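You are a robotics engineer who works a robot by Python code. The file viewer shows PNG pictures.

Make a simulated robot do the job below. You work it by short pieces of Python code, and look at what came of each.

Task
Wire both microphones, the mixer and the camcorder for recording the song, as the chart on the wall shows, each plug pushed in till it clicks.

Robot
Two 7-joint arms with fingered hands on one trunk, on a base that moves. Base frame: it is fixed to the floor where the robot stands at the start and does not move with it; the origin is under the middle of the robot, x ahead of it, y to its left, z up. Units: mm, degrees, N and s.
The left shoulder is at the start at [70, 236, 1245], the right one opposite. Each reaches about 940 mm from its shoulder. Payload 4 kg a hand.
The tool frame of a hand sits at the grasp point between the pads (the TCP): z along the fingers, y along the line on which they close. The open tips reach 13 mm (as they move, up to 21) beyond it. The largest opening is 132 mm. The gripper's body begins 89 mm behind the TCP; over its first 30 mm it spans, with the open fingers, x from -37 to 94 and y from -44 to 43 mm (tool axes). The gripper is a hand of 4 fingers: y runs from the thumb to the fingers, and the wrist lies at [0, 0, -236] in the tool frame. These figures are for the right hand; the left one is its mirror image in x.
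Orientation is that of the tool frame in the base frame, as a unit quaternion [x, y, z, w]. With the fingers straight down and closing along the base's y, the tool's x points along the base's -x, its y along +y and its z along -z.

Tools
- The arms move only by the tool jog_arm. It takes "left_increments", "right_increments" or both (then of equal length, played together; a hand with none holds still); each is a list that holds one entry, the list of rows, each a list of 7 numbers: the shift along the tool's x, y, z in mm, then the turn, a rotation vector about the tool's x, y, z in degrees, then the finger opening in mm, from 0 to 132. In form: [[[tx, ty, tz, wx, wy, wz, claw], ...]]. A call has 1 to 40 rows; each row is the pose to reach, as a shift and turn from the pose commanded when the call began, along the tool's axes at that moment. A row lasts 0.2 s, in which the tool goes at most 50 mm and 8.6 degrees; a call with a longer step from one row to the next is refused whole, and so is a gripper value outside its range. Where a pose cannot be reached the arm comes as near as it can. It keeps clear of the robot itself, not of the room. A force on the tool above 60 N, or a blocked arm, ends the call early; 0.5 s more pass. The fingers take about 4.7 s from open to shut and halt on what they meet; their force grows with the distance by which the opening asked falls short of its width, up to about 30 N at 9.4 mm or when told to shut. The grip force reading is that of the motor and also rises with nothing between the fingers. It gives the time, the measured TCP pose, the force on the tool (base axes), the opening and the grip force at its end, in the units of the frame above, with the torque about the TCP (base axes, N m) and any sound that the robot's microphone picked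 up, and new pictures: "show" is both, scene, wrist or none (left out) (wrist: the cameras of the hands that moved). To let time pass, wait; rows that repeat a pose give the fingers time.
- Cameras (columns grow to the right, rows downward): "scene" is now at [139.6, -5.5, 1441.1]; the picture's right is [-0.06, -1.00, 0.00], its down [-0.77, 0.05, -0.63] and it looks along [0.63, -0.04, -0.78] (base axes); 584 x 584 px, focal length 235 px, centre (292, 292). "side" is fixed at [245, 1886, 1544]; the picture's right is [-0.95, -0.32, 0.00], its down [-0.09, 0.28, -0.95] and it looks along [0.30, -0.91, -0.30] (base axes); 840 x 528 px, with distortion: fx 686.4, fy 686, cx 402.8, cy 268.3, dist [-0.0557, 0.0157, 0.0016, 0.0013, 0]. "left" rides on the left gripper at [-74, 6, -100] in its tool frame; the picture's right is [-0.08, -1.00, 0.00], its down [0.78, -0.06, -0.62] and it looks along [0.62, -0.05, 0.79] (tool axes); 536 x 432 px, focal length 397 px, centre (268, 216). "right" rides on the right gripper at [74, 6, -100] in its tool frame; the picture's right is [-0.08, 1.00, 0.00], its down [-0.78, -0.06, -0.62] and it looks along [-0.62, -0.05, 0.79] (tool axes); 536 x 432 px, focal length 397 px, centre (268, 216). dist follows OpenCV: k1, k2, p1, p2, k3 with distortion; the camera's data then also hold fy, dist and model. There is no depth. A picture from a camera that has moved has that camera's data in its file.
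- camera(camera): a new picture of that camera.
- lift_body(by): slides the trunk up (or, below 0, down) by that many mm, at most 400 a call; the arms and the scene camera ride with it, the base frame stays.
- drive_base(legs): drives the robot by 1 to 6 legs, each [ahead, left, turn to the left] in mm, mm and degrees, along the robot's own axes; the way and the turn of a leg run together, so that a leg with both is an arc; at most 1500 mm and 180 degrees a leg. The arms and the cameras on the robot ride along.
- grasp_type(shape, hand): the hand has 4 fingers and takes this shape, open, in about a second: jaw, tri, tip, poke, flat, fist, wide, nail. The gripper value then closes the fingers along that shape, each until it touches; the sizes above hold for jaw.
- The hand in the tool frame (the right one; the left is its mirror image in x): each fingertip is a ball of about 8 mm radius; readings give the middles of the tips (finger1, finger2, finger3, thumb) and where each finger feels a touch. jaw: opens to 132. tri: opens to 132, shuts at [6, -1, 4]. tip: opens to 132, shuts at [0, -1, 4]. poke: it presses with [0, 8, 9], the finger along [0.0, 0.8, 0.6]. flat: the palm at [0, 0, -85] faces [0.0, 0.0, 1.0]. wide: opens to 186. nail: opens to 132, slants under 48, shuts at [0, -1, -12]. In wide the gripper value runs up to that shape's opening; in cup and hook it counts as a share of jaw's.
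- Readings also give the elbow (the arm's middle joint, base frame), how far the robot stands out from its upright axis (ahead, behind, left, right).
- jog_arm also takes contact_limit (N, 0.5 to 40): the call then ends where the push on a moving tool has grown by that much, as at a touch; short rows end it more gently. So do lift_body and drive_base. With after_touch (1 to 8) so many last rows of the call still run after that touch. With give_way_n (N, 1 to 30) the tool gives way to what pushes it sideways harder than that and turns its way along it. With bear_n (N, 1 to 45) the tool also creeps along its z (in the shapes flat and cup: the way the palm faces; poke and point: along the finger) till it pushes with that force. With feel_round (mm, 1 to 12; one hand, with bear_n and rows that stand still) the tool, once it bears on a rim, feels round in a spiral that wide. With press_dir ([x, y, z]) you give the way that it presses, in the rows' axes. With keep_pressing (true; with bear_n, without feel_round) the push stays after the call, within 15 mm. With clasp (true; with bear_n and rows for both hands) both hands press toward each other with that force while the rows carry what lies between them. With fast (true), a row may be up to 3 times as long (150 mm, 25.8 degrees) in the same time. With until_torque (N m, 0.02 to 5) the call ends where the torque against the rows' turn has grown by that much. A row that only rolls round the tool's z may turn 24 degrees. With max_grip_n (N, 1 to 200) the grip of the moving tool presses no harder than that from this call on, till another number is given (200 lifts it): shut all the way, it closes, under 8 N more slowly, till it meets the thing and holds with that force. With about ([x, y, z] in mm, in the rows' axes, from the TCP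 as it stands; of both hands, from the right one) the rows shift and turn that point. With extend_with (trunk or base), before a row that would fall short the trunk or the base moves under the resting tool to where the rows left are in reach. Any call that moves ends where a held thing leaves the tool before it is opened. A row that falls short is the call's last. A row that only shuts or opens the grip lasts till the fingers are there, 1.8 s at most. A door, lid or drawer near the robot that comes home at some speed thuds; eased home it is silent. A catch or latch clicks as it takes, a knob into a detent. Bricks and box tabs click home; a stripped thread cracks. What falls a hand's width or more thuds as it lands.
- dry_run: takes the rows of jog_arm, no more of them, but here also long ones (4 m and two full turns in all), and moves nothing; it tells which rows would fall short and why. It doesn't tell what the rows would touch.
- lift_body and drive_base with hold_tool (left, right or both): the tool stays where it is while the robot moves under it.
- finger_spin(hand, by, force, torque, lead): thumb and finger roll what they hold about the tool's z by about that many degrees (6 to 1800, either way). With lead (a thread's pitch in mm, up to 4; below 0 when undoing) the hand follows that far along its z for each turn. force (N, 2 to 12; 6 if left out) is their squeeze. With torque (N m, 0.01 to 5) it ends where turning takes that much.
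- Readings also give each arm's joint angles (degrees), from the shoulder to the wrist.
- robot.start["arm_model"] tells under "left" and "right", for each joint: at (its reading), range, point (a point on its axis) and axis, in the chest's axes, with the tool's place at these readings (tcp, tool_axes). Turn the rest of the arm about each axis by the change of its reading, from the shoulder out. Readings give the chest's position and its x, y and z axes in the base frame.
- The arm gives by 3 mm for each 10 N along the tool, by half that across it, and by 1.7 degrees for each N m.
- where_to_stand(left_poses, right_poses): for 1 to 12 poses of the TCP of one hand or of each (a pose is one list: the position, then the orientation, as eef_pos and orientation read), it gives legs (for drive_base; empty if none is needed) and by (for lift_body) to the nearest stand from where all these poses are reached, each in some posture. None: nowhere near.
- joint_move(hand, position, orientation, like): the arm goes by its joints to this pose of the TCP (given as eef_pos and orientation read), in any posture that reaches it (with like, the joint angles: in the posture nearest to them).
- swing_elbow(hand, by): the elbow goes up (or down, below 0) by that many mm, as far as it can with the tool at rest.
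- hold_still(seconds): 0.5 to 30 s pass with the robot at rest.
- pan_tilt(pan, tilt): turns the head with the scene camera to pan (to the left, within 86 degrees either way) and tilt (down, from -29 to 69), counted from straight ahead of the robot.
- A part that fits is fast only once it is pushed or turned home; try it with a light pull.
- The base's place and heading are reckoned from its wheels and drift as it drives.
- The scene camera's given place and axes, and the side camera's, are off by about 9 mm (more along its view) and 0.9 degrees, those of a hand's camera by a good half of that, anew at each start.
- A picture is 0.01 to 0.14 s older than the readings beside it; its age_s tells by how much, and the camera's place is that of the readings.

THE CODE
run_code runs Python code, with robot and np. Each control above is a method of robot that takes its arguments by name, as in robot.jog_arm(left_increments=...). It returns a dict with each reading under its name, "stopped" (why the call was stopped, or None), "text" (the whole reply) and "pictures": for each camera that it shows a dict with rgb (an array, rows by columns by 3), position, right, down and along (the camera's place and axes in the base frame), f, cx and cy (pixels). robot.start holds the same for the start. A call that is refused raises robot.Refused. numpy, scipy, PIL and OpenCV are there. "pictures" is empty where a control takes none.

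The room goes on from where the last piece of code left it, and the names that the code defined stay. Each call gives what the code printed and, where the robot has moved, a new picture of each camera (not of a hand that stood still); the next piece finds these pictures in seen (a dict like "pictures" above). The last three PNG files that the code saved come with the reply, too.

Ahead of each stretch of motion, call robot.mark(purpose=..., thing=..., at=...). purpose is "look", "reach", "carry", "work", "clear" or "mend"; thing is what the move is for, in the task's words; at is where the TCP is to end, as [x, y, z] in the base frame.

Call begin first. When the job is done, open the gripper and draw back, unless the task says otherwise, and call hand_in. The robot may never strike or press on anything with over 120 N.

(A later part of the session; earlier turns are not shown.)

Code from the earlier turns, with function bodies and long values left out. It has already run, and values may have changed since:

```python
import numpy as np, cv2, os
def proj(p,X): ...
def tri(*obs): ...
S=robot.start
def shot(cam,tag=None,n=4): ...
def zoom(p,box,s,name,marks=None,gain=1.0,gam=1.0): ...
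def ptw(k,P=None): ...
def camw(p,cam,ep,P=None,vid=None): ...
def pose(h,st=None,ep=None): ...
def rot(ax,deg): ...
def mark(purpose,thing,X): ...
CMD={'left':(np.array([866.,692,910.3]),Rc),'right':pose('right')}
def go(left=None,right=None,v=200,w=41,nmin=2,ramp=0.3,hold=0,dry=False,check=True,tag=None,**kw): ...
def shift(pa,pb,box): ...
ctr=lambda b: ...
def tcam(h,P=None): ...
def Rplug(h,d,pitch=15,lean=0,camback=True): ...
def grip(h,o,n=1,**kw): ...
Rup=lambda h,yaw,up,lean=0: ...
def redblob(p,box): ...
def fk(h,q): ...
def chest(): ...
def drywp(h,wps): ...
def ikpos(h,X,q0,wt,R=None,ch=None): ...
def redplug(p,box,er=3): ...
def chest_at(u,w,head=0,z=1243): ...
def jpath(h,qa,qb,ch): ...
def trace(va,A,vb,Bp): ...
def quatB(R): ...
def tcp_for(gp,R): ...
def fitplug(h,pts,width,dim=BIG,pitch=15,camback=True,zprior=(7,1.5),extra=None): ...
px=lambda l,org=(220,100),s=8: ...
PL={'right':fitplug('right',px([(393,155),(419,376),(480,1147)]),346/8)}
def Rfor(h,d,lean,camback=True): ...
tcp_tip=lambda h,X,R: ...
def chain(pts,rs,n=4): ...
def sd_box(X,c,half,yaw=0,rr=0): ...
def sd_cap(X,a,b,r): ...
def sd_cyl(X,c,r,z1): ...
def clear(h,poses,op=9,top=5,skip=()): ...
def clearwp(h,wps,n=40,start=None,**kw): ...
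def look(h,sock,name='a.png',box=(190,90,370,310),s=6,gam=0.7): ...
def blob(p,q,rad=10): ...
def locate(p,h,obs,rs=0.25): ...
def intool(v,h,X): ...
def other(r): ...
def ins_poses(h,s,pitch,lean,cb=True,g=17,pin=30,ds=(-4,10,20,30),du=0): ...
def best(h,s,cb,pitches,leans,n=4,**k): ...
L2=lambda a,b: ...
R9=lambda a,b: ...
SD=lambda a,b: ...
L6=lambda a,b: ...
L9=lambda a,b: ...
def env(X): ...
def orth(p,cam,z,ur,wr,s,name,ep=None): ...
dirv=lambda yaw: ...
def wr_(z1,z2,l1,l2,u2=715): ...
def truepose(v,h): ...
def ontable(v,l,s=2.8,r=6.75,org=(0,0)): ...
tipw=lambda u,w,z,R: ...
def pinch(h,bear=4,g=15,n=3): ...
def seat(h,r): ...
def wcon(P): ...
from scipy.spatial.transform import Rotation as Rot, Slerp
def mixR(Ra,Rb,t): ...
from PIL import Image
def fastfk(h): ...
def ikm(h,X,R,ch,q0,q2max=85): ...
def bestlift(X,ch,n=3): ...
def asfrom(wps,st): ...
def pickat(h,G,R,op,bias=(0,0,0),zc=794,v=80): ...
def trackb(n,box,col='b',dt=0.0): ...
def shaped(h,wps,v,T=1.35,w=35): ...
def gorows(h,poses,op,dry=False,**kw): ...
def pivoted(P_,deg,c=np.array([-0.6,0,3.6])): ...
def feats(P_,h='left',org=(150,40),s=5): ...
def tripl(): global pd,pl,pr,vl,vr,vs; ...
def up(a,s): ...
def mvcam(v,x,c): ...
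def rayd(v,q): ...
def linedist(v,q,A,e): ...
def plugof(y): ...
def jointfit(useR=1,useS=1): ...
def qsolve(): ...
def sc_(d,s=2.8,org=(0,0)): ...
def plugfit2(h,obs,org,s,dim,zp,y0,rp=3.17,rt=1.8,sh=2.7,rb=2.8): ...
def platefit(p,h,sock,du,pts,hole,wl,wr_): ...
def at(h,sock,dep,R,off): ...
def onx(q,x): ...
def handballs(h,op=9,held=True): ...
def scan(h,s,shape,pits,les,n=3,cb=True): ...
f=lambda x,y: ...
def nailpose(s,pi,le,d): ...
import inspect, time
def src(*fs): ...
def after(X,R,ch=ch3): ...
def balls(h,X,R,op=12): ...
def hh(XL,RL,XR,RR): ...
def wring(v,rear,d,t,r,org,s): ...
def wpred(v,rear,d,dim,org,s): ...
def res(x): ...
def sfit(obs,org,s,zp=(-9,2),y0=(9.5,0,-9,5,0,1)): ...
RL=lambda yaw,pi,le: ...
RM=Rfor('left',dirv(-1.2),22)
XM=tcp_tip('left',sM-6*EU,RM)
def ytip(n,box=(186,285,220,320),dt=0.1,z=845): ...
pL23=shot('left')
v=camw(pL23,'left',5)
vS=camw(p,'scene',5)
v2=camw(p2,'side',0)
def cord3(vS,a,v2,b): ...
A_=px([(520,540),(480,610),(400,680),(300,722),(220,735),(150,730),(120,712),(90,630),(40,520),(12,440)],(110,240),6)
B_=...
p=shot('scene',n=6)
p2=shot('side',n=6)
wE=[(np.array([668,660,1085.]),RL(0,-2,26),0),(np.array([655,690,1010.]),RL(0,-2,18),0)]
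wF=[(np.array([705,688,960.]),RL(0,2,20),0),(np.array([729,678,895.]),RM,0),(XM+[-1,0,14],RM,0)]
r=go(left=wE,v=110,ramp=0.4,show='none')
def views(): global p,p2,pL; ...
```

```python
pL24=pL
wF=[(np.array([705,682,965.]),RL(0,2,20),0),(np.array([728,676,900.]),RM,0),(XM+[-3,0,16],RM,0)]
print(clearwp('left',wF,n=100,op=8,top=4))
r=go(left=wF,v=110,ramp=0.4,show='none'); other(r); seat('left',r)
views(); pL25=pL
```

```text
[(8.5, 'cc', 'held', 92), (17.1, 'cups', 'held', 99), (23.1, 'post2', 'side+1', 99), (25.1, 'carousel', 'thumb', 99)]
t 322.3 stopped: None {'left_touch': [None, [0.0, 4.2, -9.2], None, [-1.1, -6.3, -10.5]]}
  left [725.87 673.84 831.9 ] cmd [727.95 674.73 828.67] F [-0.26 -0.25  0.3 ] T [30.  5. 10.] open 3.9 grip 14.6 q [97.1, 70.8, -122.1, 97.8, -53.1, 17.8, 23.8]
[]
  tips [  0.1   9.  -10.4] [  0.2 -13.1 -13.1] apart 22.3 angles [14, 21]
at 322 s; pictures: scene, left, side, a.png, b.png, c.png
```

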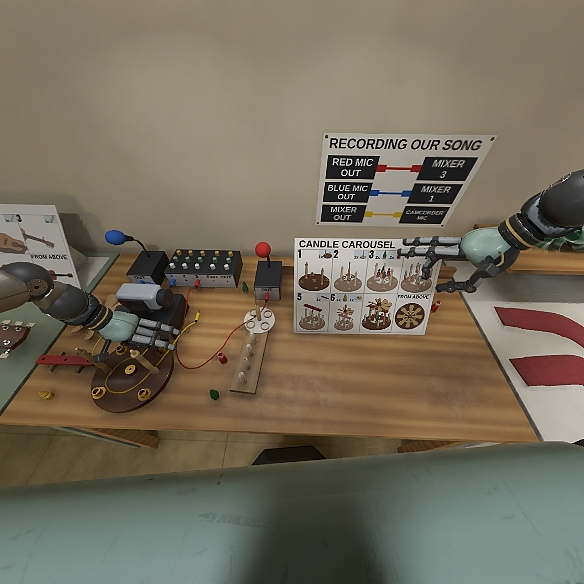

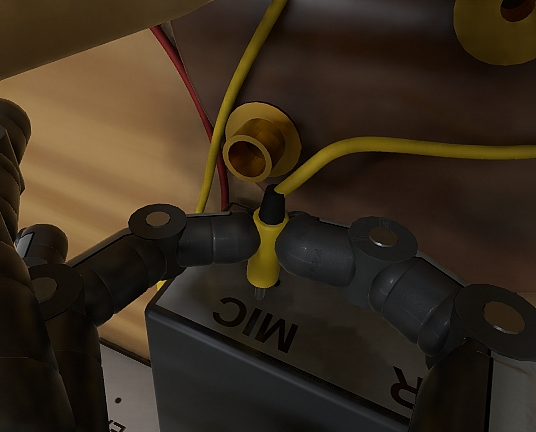

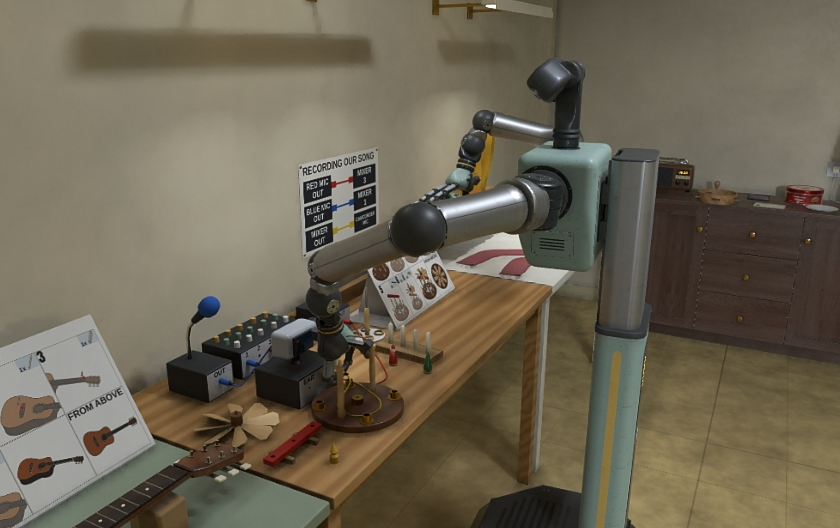

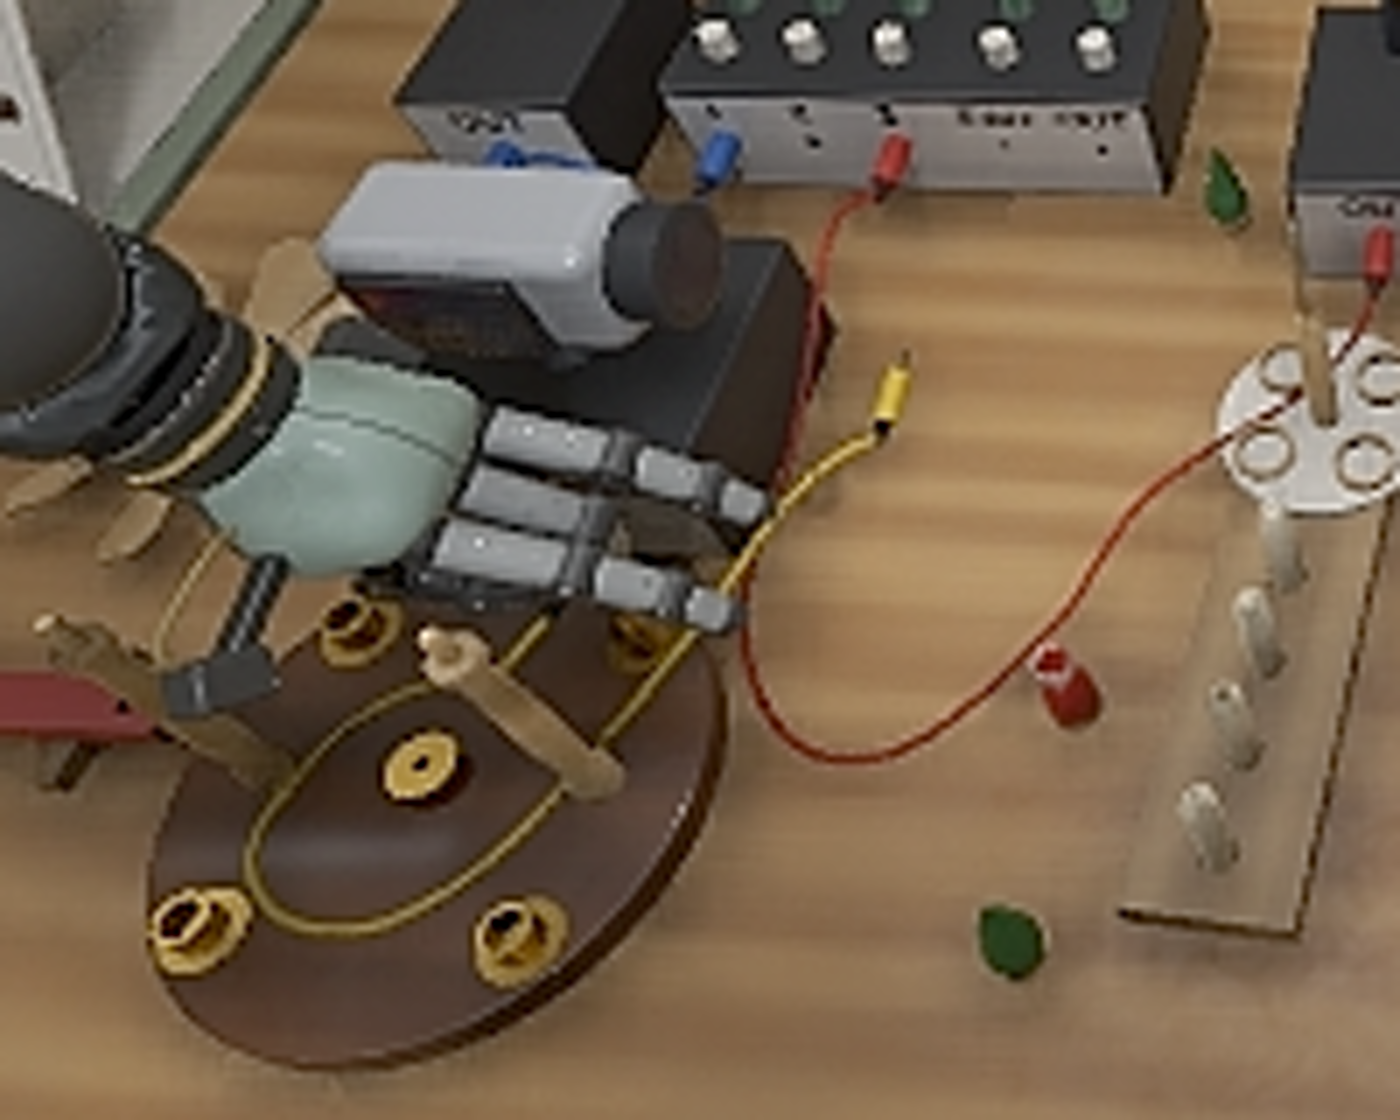

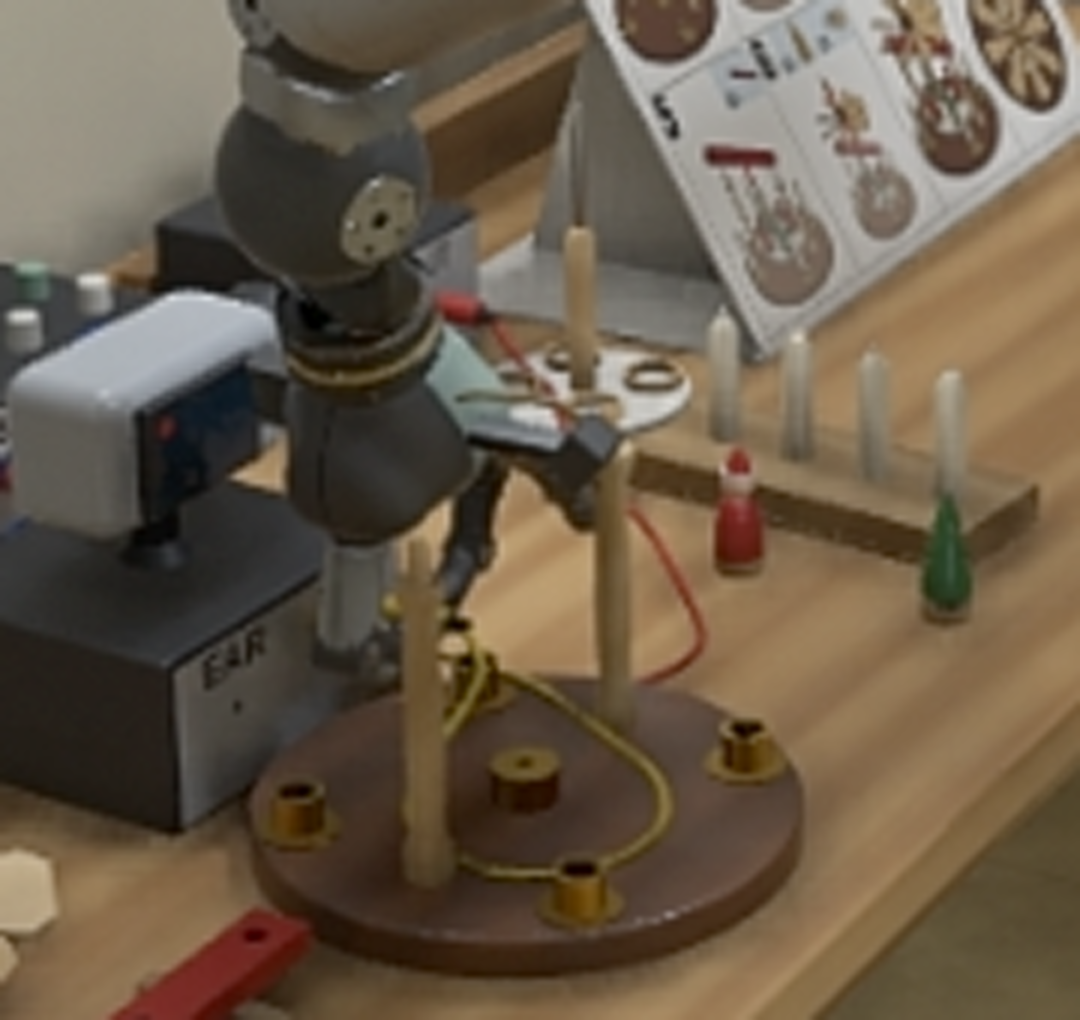

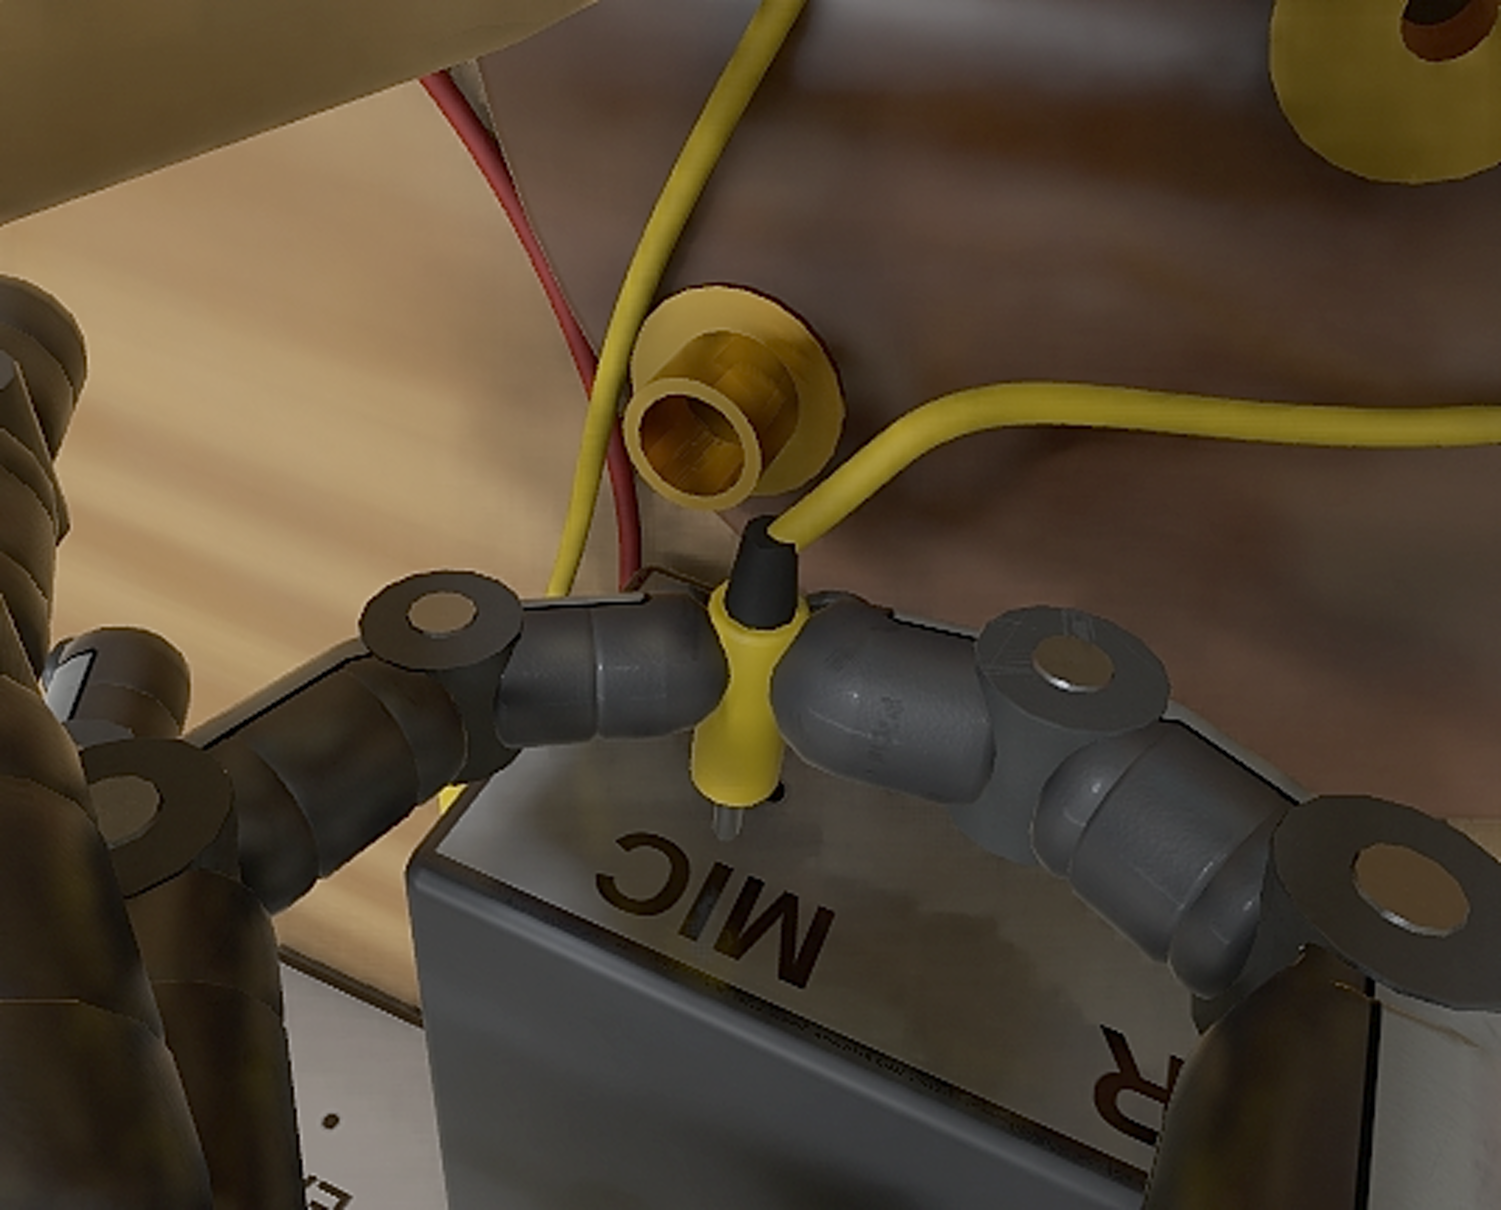

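```python
sM=ptw('cc2.sMIC'); sO=ptw('mx.sOUT'); print(sM,sO)
pL25=shot('left',n=8); S25=S; v=camw(pL25,'left',5)
print(proj(v,sM)*2.8,proj(v,sO)*2.8,proj(v,ptw('cc2.FRt'))*2.8,proj(v,ptw('cc2.FRb'))*2.8)
zoom(pL25,(220,170,330,320),8,'a.png',gam=0.6); zoom(pL25,(135,240,335,380),7,'b.png',gam=0.6)
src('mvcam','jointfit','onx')
```

```text
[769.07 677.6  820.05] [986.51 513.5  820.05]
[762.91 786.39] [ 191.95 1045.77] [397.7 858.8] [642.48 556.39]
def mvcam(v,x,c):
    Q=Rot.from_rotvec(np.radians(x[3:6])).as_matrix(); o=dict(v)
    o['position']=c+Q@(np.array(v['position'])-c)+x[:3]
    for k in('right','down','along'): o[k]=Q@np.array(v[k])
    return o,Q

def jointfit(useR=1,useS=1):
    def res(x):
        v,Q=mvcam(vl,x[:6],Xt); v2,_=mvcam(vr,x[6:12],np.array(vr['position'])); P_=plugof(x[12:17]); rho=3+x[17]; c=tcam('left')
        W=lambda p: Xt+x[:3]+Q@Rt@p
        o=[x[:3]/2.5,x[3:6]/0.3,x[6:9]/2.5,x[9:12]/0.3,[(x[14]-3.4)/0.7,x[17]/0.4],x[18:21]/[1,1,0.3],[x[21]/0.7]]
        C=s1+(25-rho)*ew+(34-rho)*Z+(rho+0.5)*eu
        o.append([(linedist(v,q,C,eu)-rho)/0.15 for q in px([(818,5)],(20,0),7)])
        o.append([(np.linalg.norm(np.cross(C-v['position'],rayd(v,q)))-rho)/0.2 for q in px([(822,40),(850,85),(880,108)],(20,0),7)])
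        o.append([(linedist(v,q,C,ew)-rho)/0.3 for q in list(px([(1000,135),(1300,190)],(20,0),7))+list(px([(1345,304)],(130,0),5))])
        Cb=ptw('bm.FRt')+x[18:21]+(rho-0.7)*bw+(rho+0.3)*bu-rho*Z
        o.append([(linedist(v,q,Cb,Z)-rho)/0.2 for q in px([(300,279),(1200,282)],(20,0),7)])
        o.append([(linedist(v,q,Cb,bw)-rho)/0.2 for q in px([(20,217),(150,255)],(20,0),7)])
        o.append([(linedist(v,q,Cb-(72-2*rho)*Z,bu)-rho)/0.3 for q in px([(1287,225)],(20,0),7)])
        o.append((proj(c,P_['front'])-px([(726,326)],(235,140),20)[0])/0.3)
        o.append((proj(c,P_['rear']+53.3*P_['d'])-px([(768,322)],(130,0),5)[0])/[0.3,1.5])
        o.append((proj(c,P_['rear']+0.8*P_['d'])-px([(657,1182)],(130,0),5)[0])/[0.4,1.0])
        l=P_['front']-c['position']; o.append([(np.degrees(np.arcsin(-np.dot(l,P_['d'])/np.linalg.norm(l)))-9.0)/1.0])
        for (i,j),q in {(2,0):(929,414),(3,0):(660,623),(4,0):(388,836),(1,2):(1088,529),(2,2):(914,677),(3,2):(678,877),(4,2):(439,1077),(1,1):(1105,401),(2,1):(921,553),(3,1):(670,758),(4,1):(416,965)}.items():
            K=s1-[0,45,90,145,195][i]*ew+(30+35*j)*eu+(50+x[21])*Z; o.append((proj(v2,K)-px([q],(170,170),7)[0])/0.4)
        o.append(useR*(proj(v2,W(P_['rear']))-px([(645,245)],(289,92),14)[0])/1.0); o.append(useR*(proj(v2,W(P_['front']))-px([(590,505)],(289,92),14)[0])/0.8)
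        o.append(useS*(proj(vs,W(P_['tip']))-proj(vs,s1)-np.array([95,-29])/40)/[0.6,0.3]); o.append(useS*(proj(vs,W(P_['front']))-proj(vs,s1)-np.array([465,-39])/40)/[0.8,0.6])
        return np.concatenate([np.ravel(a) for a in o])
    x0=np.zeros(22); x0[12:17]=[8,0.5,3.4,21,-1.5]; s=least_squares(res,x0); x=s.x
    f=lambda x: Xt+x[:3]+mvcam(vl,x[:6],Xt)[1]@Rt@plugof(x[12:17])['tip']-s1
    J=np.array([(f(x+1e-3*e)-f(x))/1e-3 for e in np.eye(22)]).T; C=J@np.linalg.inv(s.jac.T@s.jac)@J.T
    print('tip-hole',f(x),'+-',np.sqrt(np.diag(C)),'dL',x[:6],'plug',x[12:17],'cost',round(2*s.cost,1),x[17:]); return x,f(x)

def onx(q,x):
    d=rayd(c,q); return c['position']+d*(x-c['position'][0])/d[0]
at 322 s; pictures: a.png, b.png
```

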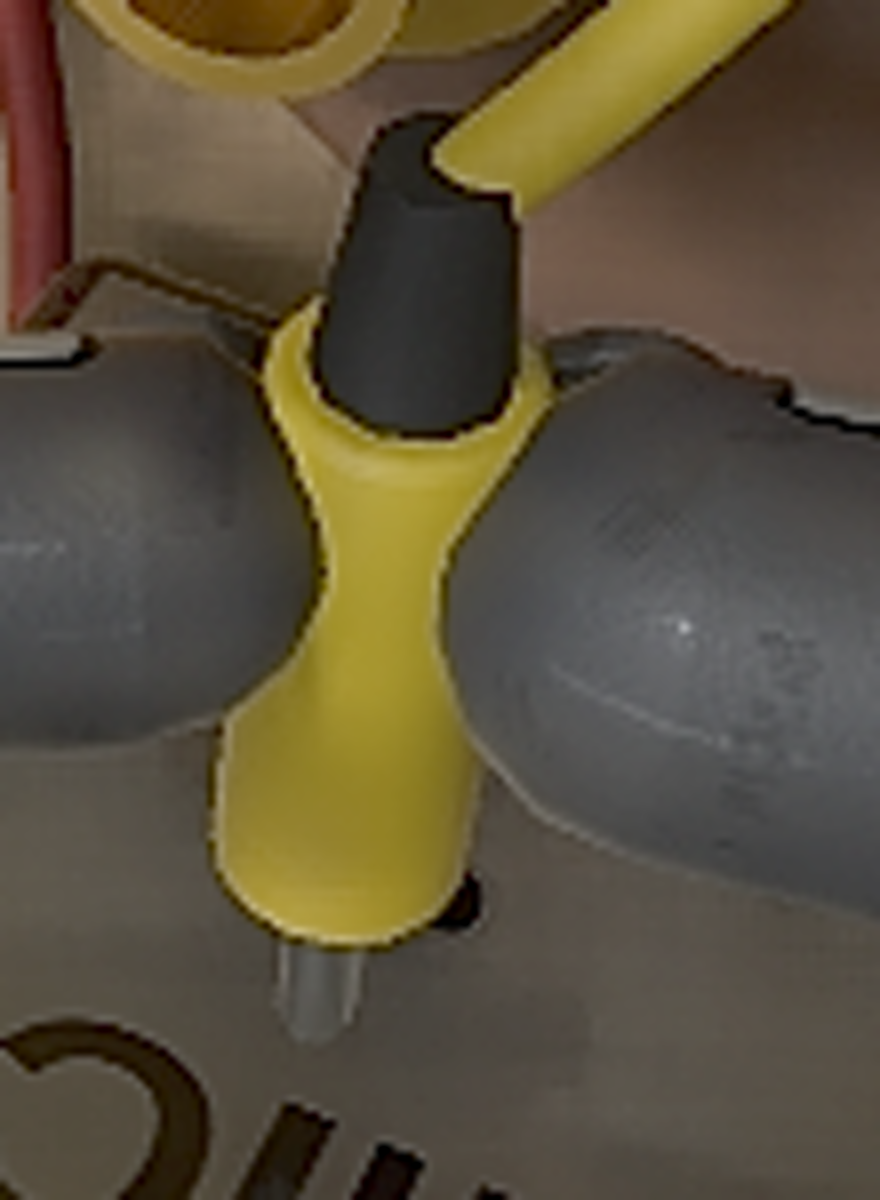

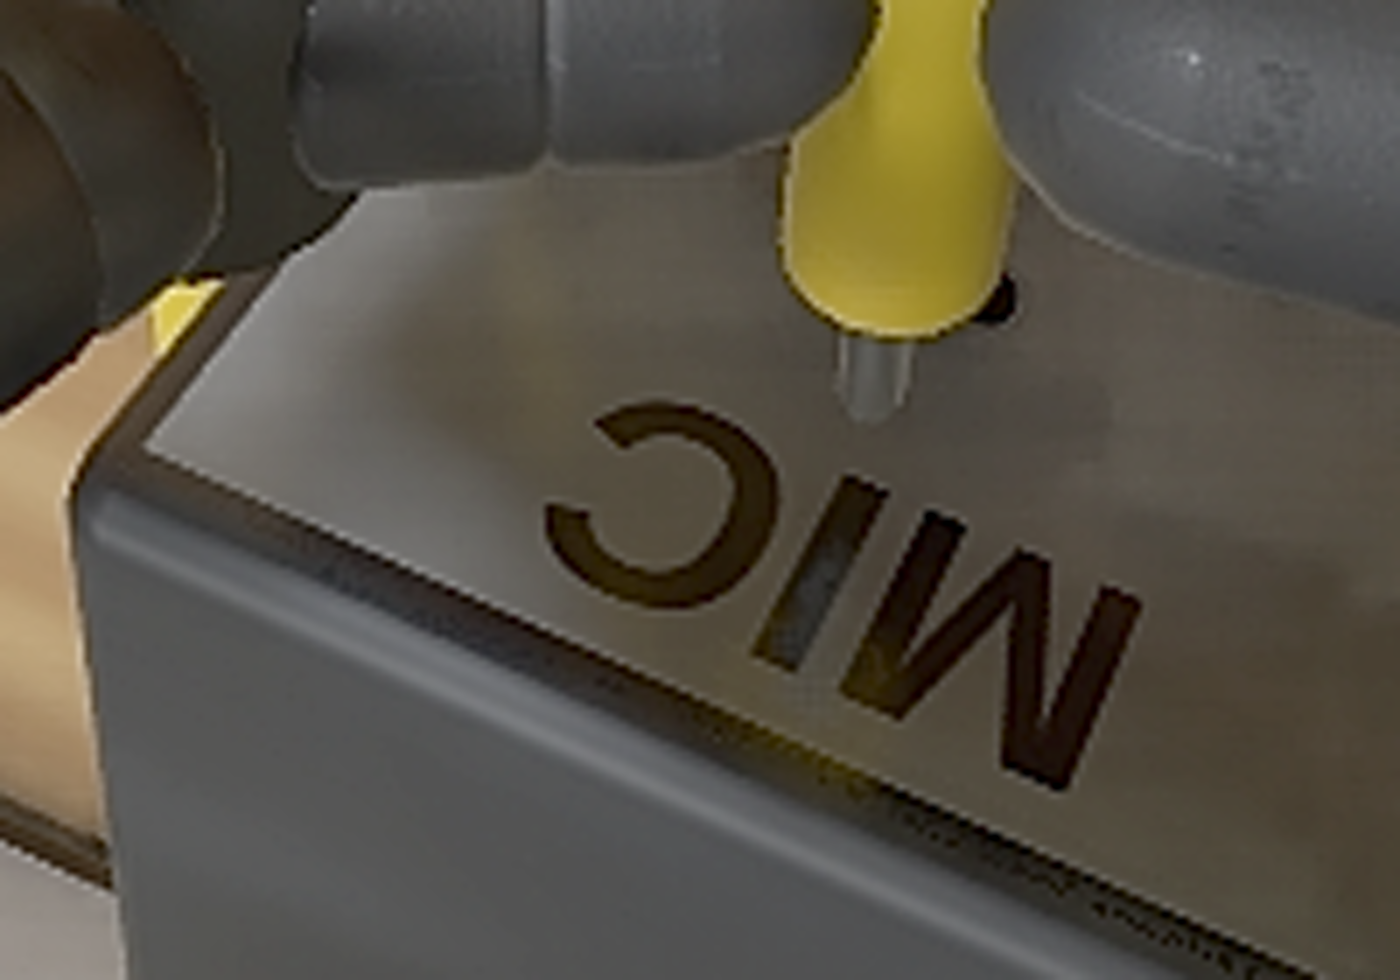

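```python
PL['left']=sfit({'bootTop':112,'rearL':262,'rearR':553,'rearY':388,'frontBot':947,'frontL':214,'frontR':468,'tipBot':1047,'tipX':317},(220,170),8,zp=(-8.2,1))
du=dirv(-1.2)
Xt,Rt=platefit(pL25,'left',sM,du,{'Rt':np.array([155.6,304.0]),'Rb':np.array([233.5,204.75])},np.array([275.6,282.4]),106,35.4)
Xm,Rm=pose('left'); print('tip-hole true',Xt+Rt@PL['left']['tip']-sM,'believed',Xm+Rm@PL['left']['tip']-sM,'dir',Rt@PL['left']['d']*57.3)
print(proj(v,ptw('mx.sEAR'))*2.8)
vv=locate(pL25,'left',{'cc2.sMIC':(275.6,282.4,0.3),'mx.sEAR':(330/2.8,1121/2.8,0.7)})
Xt2,Rt2=truepose(vv,'left'); print(Xt2+Rt2@PL['left']['tip']-sM)
print(Rot.from_matrix(CMD['left'][1].T@Rm).as_rotvec(degrees=True))
```

```text
plug [ 7.97 -0.64 -8.25  5.03  0.91] res [ 0.2 -0.   0.  -0.5  0.4  0.3 -0.4 -0.2  0.1 -0. ]
pose [ 0.31 -1.5  -0.31 -0.05  0.09  0.05 -0.    0.58 -0.33 -0.18] +- [0.85 0.25 0.67] res [-0.3 -0.3  0.1  0.5  0.4 -0.1]
tip-hole true [-9.79 -0.68 17.43] believed [-11.1   -0.32  18.44] dir [57.27 -0.35 -1.5 ]
[ 328.47 1114.89]
camera offset [ 1.31 -1.7  -1.22  0.03  0.07 -0.06] +- [1.84 0.38 1.47] res [[-0.0, 0.0], [-0.0, -0.1]]
[-8.78 -0.91 16.59]
[ 0.33 -0.27 -0.23]
at 322 s; pictures: none, as the robot has not moved
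```

```python
def rel(h,dtip,Q=np.eye(3)):
    X,R=CMD[h]; R2=Q@R; return (X+R@PL[h]['tip']+np.array(dtip,float)-R2@PL[h]['tip'],R2,0)
def align(a,d):
    ax=np.cross(a,d); return rot(ax,np.degrees(np.arctan2(np.linalg.norm(ax),a@d)))
mark('work','yellow lead',tcp_tip('left',sM+13*du,RM))
e=Xt+Rt@PL['left']['tip']-sM
r=go(left=[rel('left',np.array([-5,0,1.0])-e,align(Rt@PL['left']['d'],du))],v=25,show='none'); other(r); print(r.get('left_touch'))
pL26=shot('left',n=8); S26=S
zoom(pL26,(200,170,330,330),8,'a.png',gam=0.6); zoom(pL26,(90,270,310,410),7,'b.png',gam=0.6)
p2=shot('side',n=6); zoom(p2,(300,345,380,410),14,'c.png',gam=0.7)
```

```text
t 323.6 stopped: None {'left_touch': [None, [0.5, 3.8, -10.2], None, [0.0, -6.3, -9.4]]}
  left [731.03 673.84 813.7 ] cmd [732.88 675.87 811.4 ] F [ 0.07 -0.39  0.1 ] T [20.  4. 10.] open 3.9 grip 14.5 q [94.4, 70.1, -122.2, 96.4, -49.5, 17.1, 22.3]
[]
[None, [0.5, 3.8, -10.2], None, [0.0, -6.3, -9.4]]
at 324 s; pictures: scene, left, side, a.png, b.png, c.png
```

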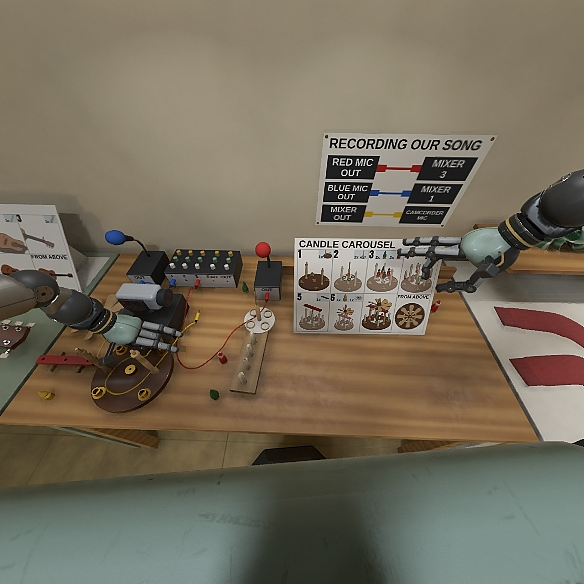

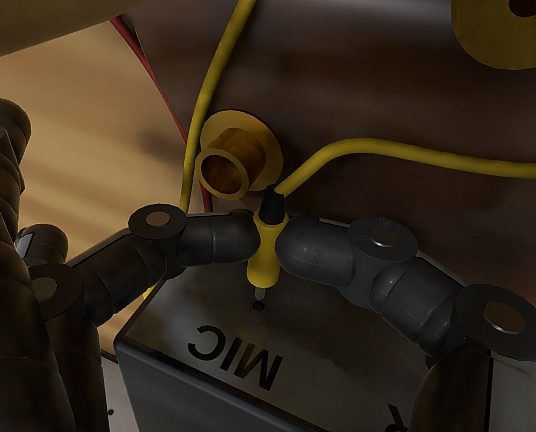

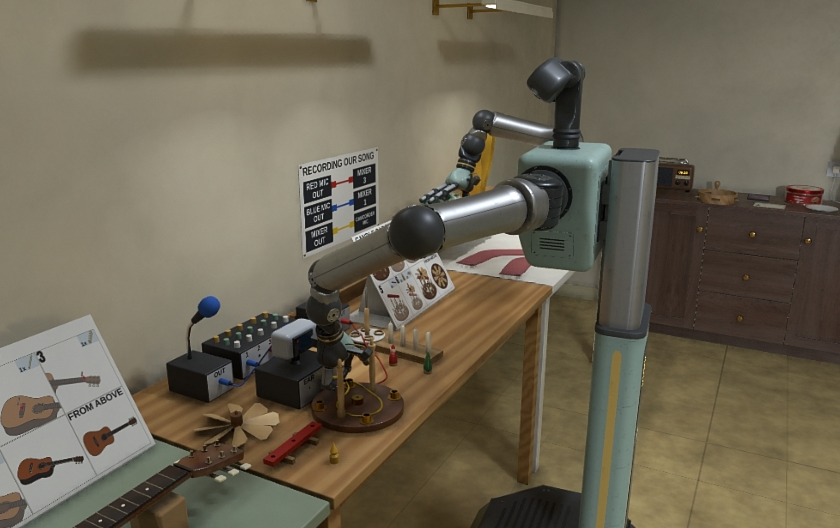

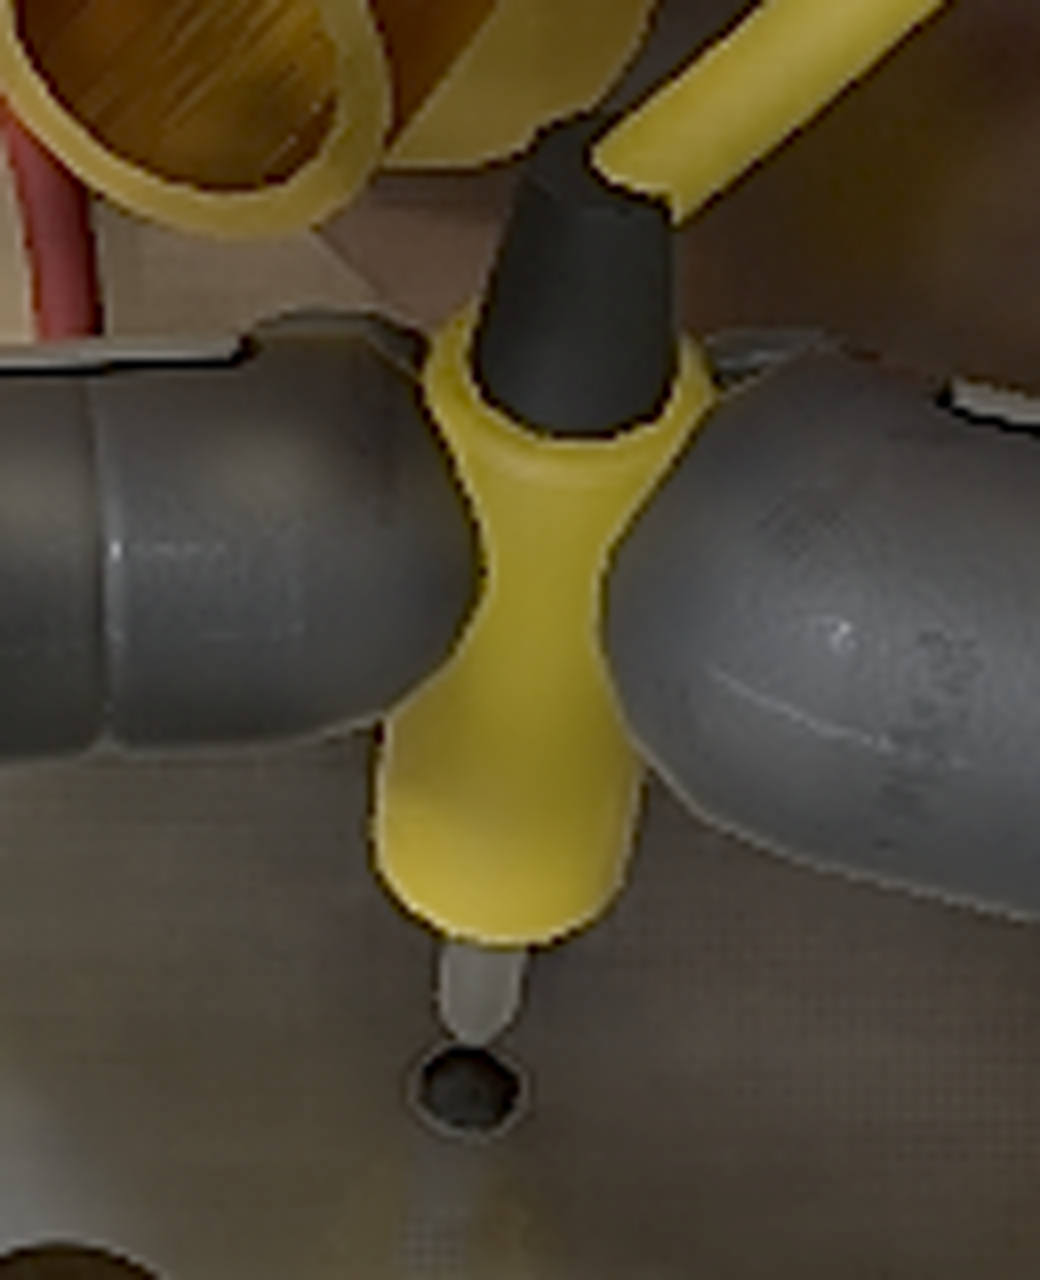

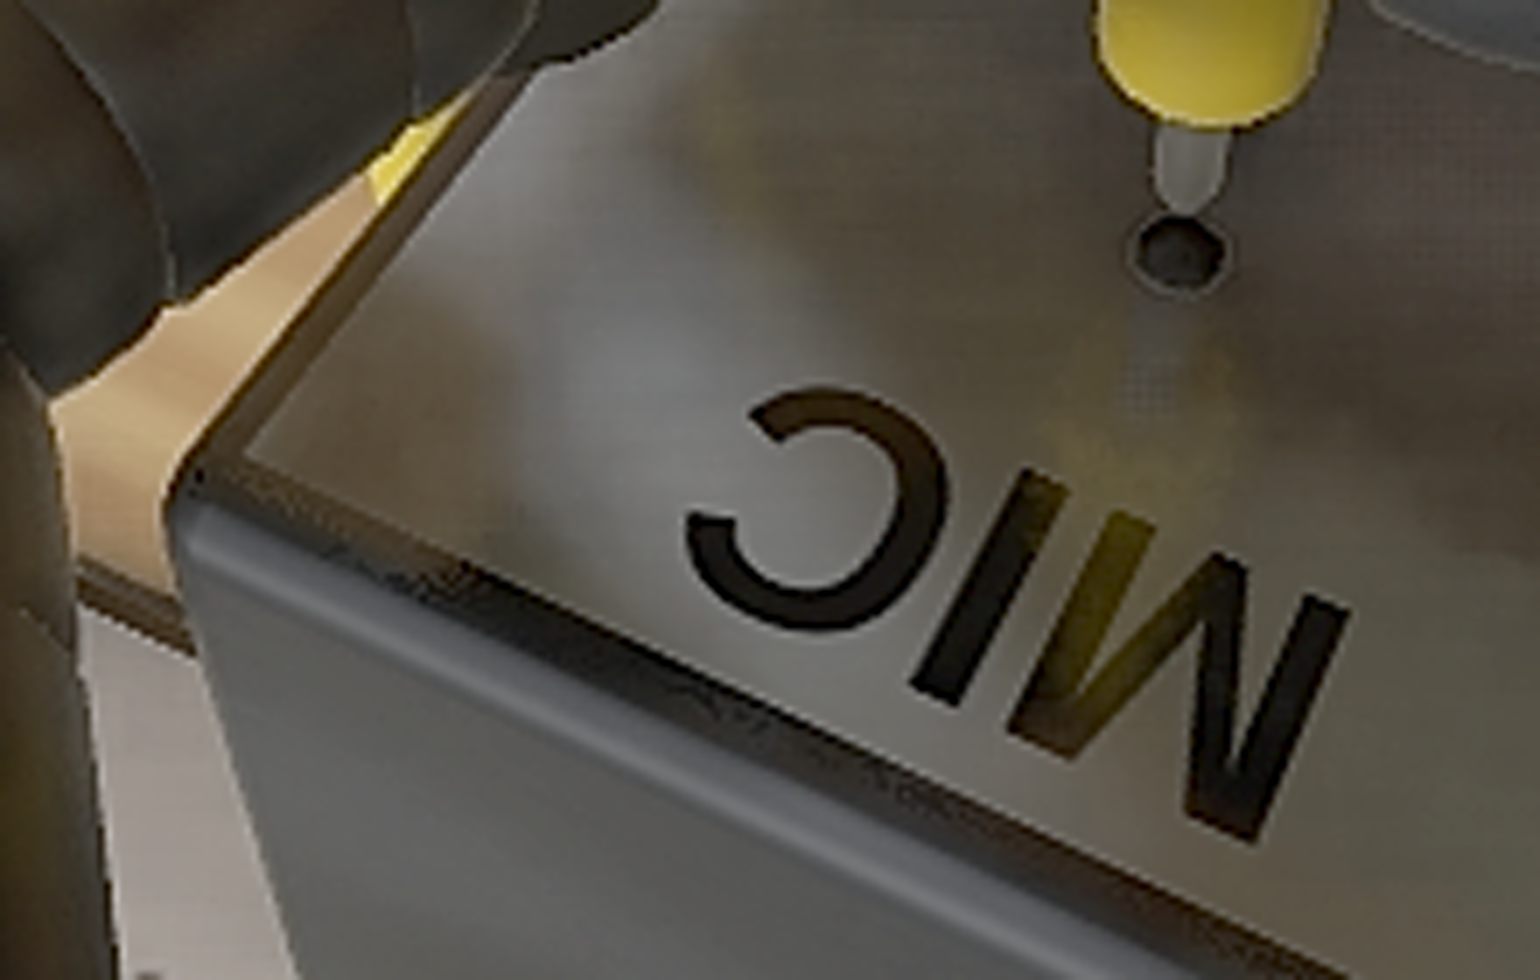

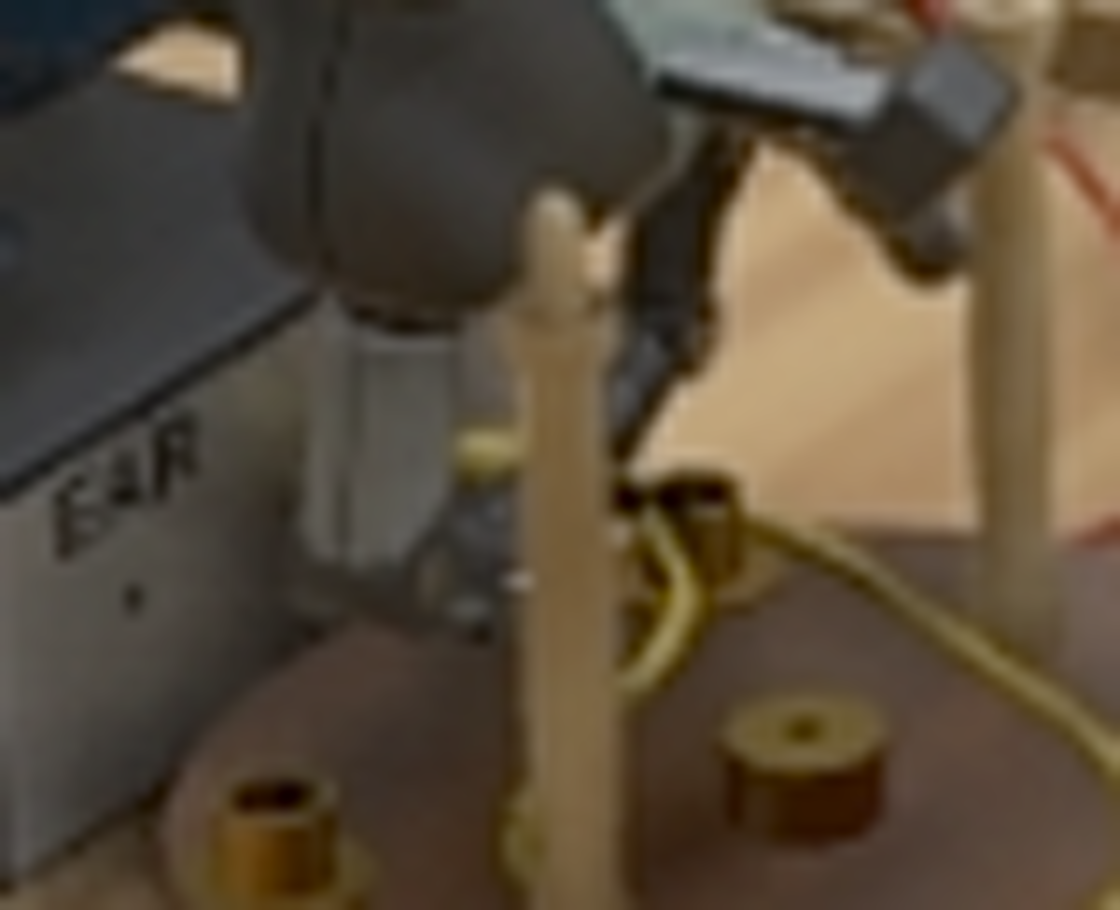

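```python
S_=S; S=S25
Xa_,Ra_=platefit(pL25,'left',sM,du,{'Rt':np.array([155.6,304.0]),'Rb':np.array([233.5,204.75])},np.array([274.6,281.75]),106,35.4); Xm,Rm=pose('left'); print(Xa_+Ra_@PL['left']['tip']-sM,Xm+Rm@PL['left']['tip']-sM)
S=S_
for w_r in(35,35.5,36):
    Xt,Rt=platefit(pL26,'left',sM,du,{'Rt':px([(241,456)],(90,270),7)[0]},np.array([258.6,306.0]),106,w_r)
    Xm,Rm=pose('left'); print('tip-hole true',Xt+Rt@PL['left']['tip']-sM,'believed',Xm+Rm@PL['left']['tip']-sM,'dir',Rt@PL['left']['d']*57.3)
v=camw(pL26,'left',5); print(rayd(v,[258.6,306.0]))
a=pL26['rgb'][280:345,235:280].astype(float); a=cv2.GaussianBlur(a,(0,0),0.7); a=np.clip((a-20)*6,0,255).astype(np.uint8); Image.fromarray(up(a,16)).save('a.png')
```

```text
pose [-0.14 -0.91  0.15 -0.04  0.07  0.01 -0.    0.28 -0.18 -0.14] +- [0.85 0.25 0.67] res [-0.1 -0.1  0.1  0.3  0.1 -0.2]
[-10.24  -0.11  17.9 ] [-11.1   -0.32  18.44]
pose [ 0.66 -0.11 -0.91 -0.17  0.09  0.08 -0.    0.45 -0.32  0.  ] +- [0.93 0.26 0.62] res [-0.1 -0.3  0.2  0.5]
tip-hole true [-4.87  0.01  0.19] believed [-6.09 -0.67  1.09] dir [57.3  -0.93  0.07]
pose [-0.01  0.05 -0.5  -0.1   0.05  0.05  0.    0.24 -0.23  0.  ] +- [0.93 0.27 0.63] res [-0.  -0.2  0.1  0.3]
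tip-hole true [-5.55  0.15  0.63] believed [-6.09 -0.67  1.09] dir [57.3  -0.96  0.1 ]
pose [-0.68  0.21 -0.09 -0.04  0.01  0.02  0.    0.03 -0.14  0.  ] +- [0.93 0.27 0.63] res [ 0.  -0.1 -0.   0.1]
tip-hole true [-6.22  0.28  1.06] believed [-6.09 -0.67  1.09] dir [57.29 -0.99  0.14]
[ 0.82 -0.17 -0.54]
at 324 s; pictures: a.png
```

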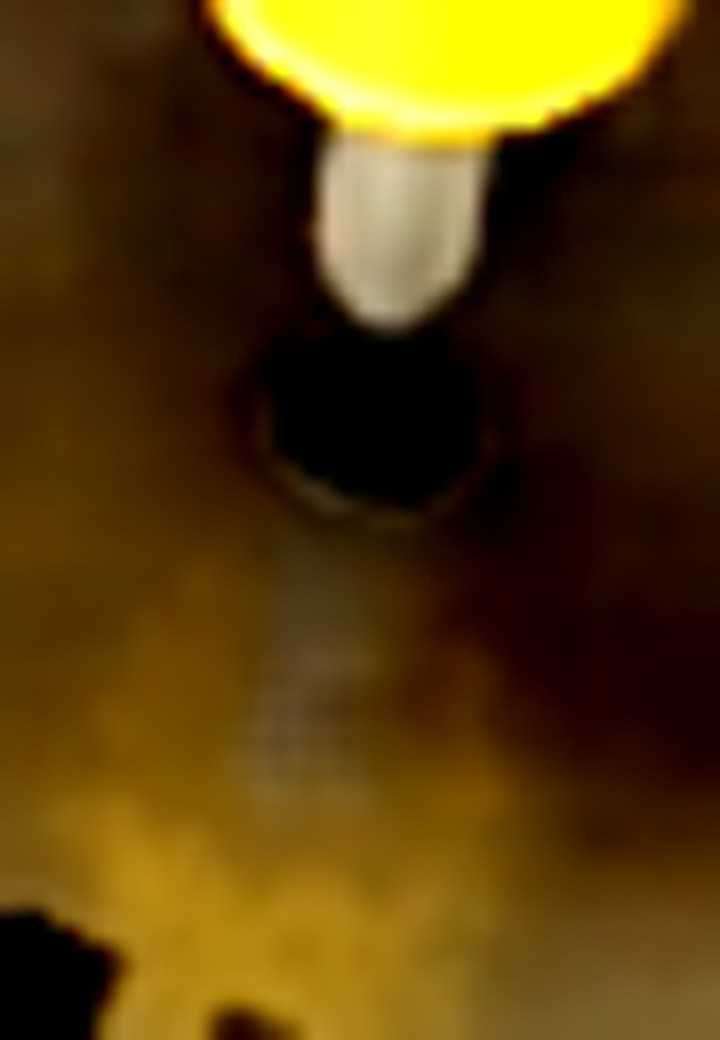

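```python
Xpre=pose('left')[0].copy(); Cpre=CMD['left']
r=go(left=[rel('left',22*du+[0,0,0.1])],v=12,ramp=0.2,contact_limit=8,show='none'); other(r); print(r.get('left_touch'),'went',pose('left')[0]-Xpre)
time.sleep(0.5)
pL27=shot('left',n=6); zoom(pL27,(200,170,330,330),8,'a.png',gam=0.6)
```

```text
t 325.9 stopped: stopped in row 9 (left hand): the force on the tool changed by as much as was asked; the commanded pose now lies on the row's line, as far along as the tool got {'left_touch': [None, [0.2, 4.5, -10.0], None, [0.0, -5.8, -10.4]], 'stopped in row 9 (left hand)': "the force on the tool changed by as much as was asked; the commanded pose now lies on the row's line, as far along as the tool got"}
  left [741.83 674.73 813.3 ] cmd [741.83 674.73 813.3 ] F [-1.82 -0.02  0.8 ] T [ -1. -51.  20.] open 4.5 grip 15.0 q [93.7, 68.3, -121.6, 94.1, -49.7, 18.1, 22.4]
["stopped in row 9 (left hand): the force on the tool changed by as much as was asked; the commanded pose now lies on the row's line, as far along as the tool got"]
[None, [0.2, 4.5, -10.0], None, [0.0, -5.8, -10.4]] went [10.79  0.88 -0.4 ]
at 326 s; pictures: scene, left, side, a.png
```

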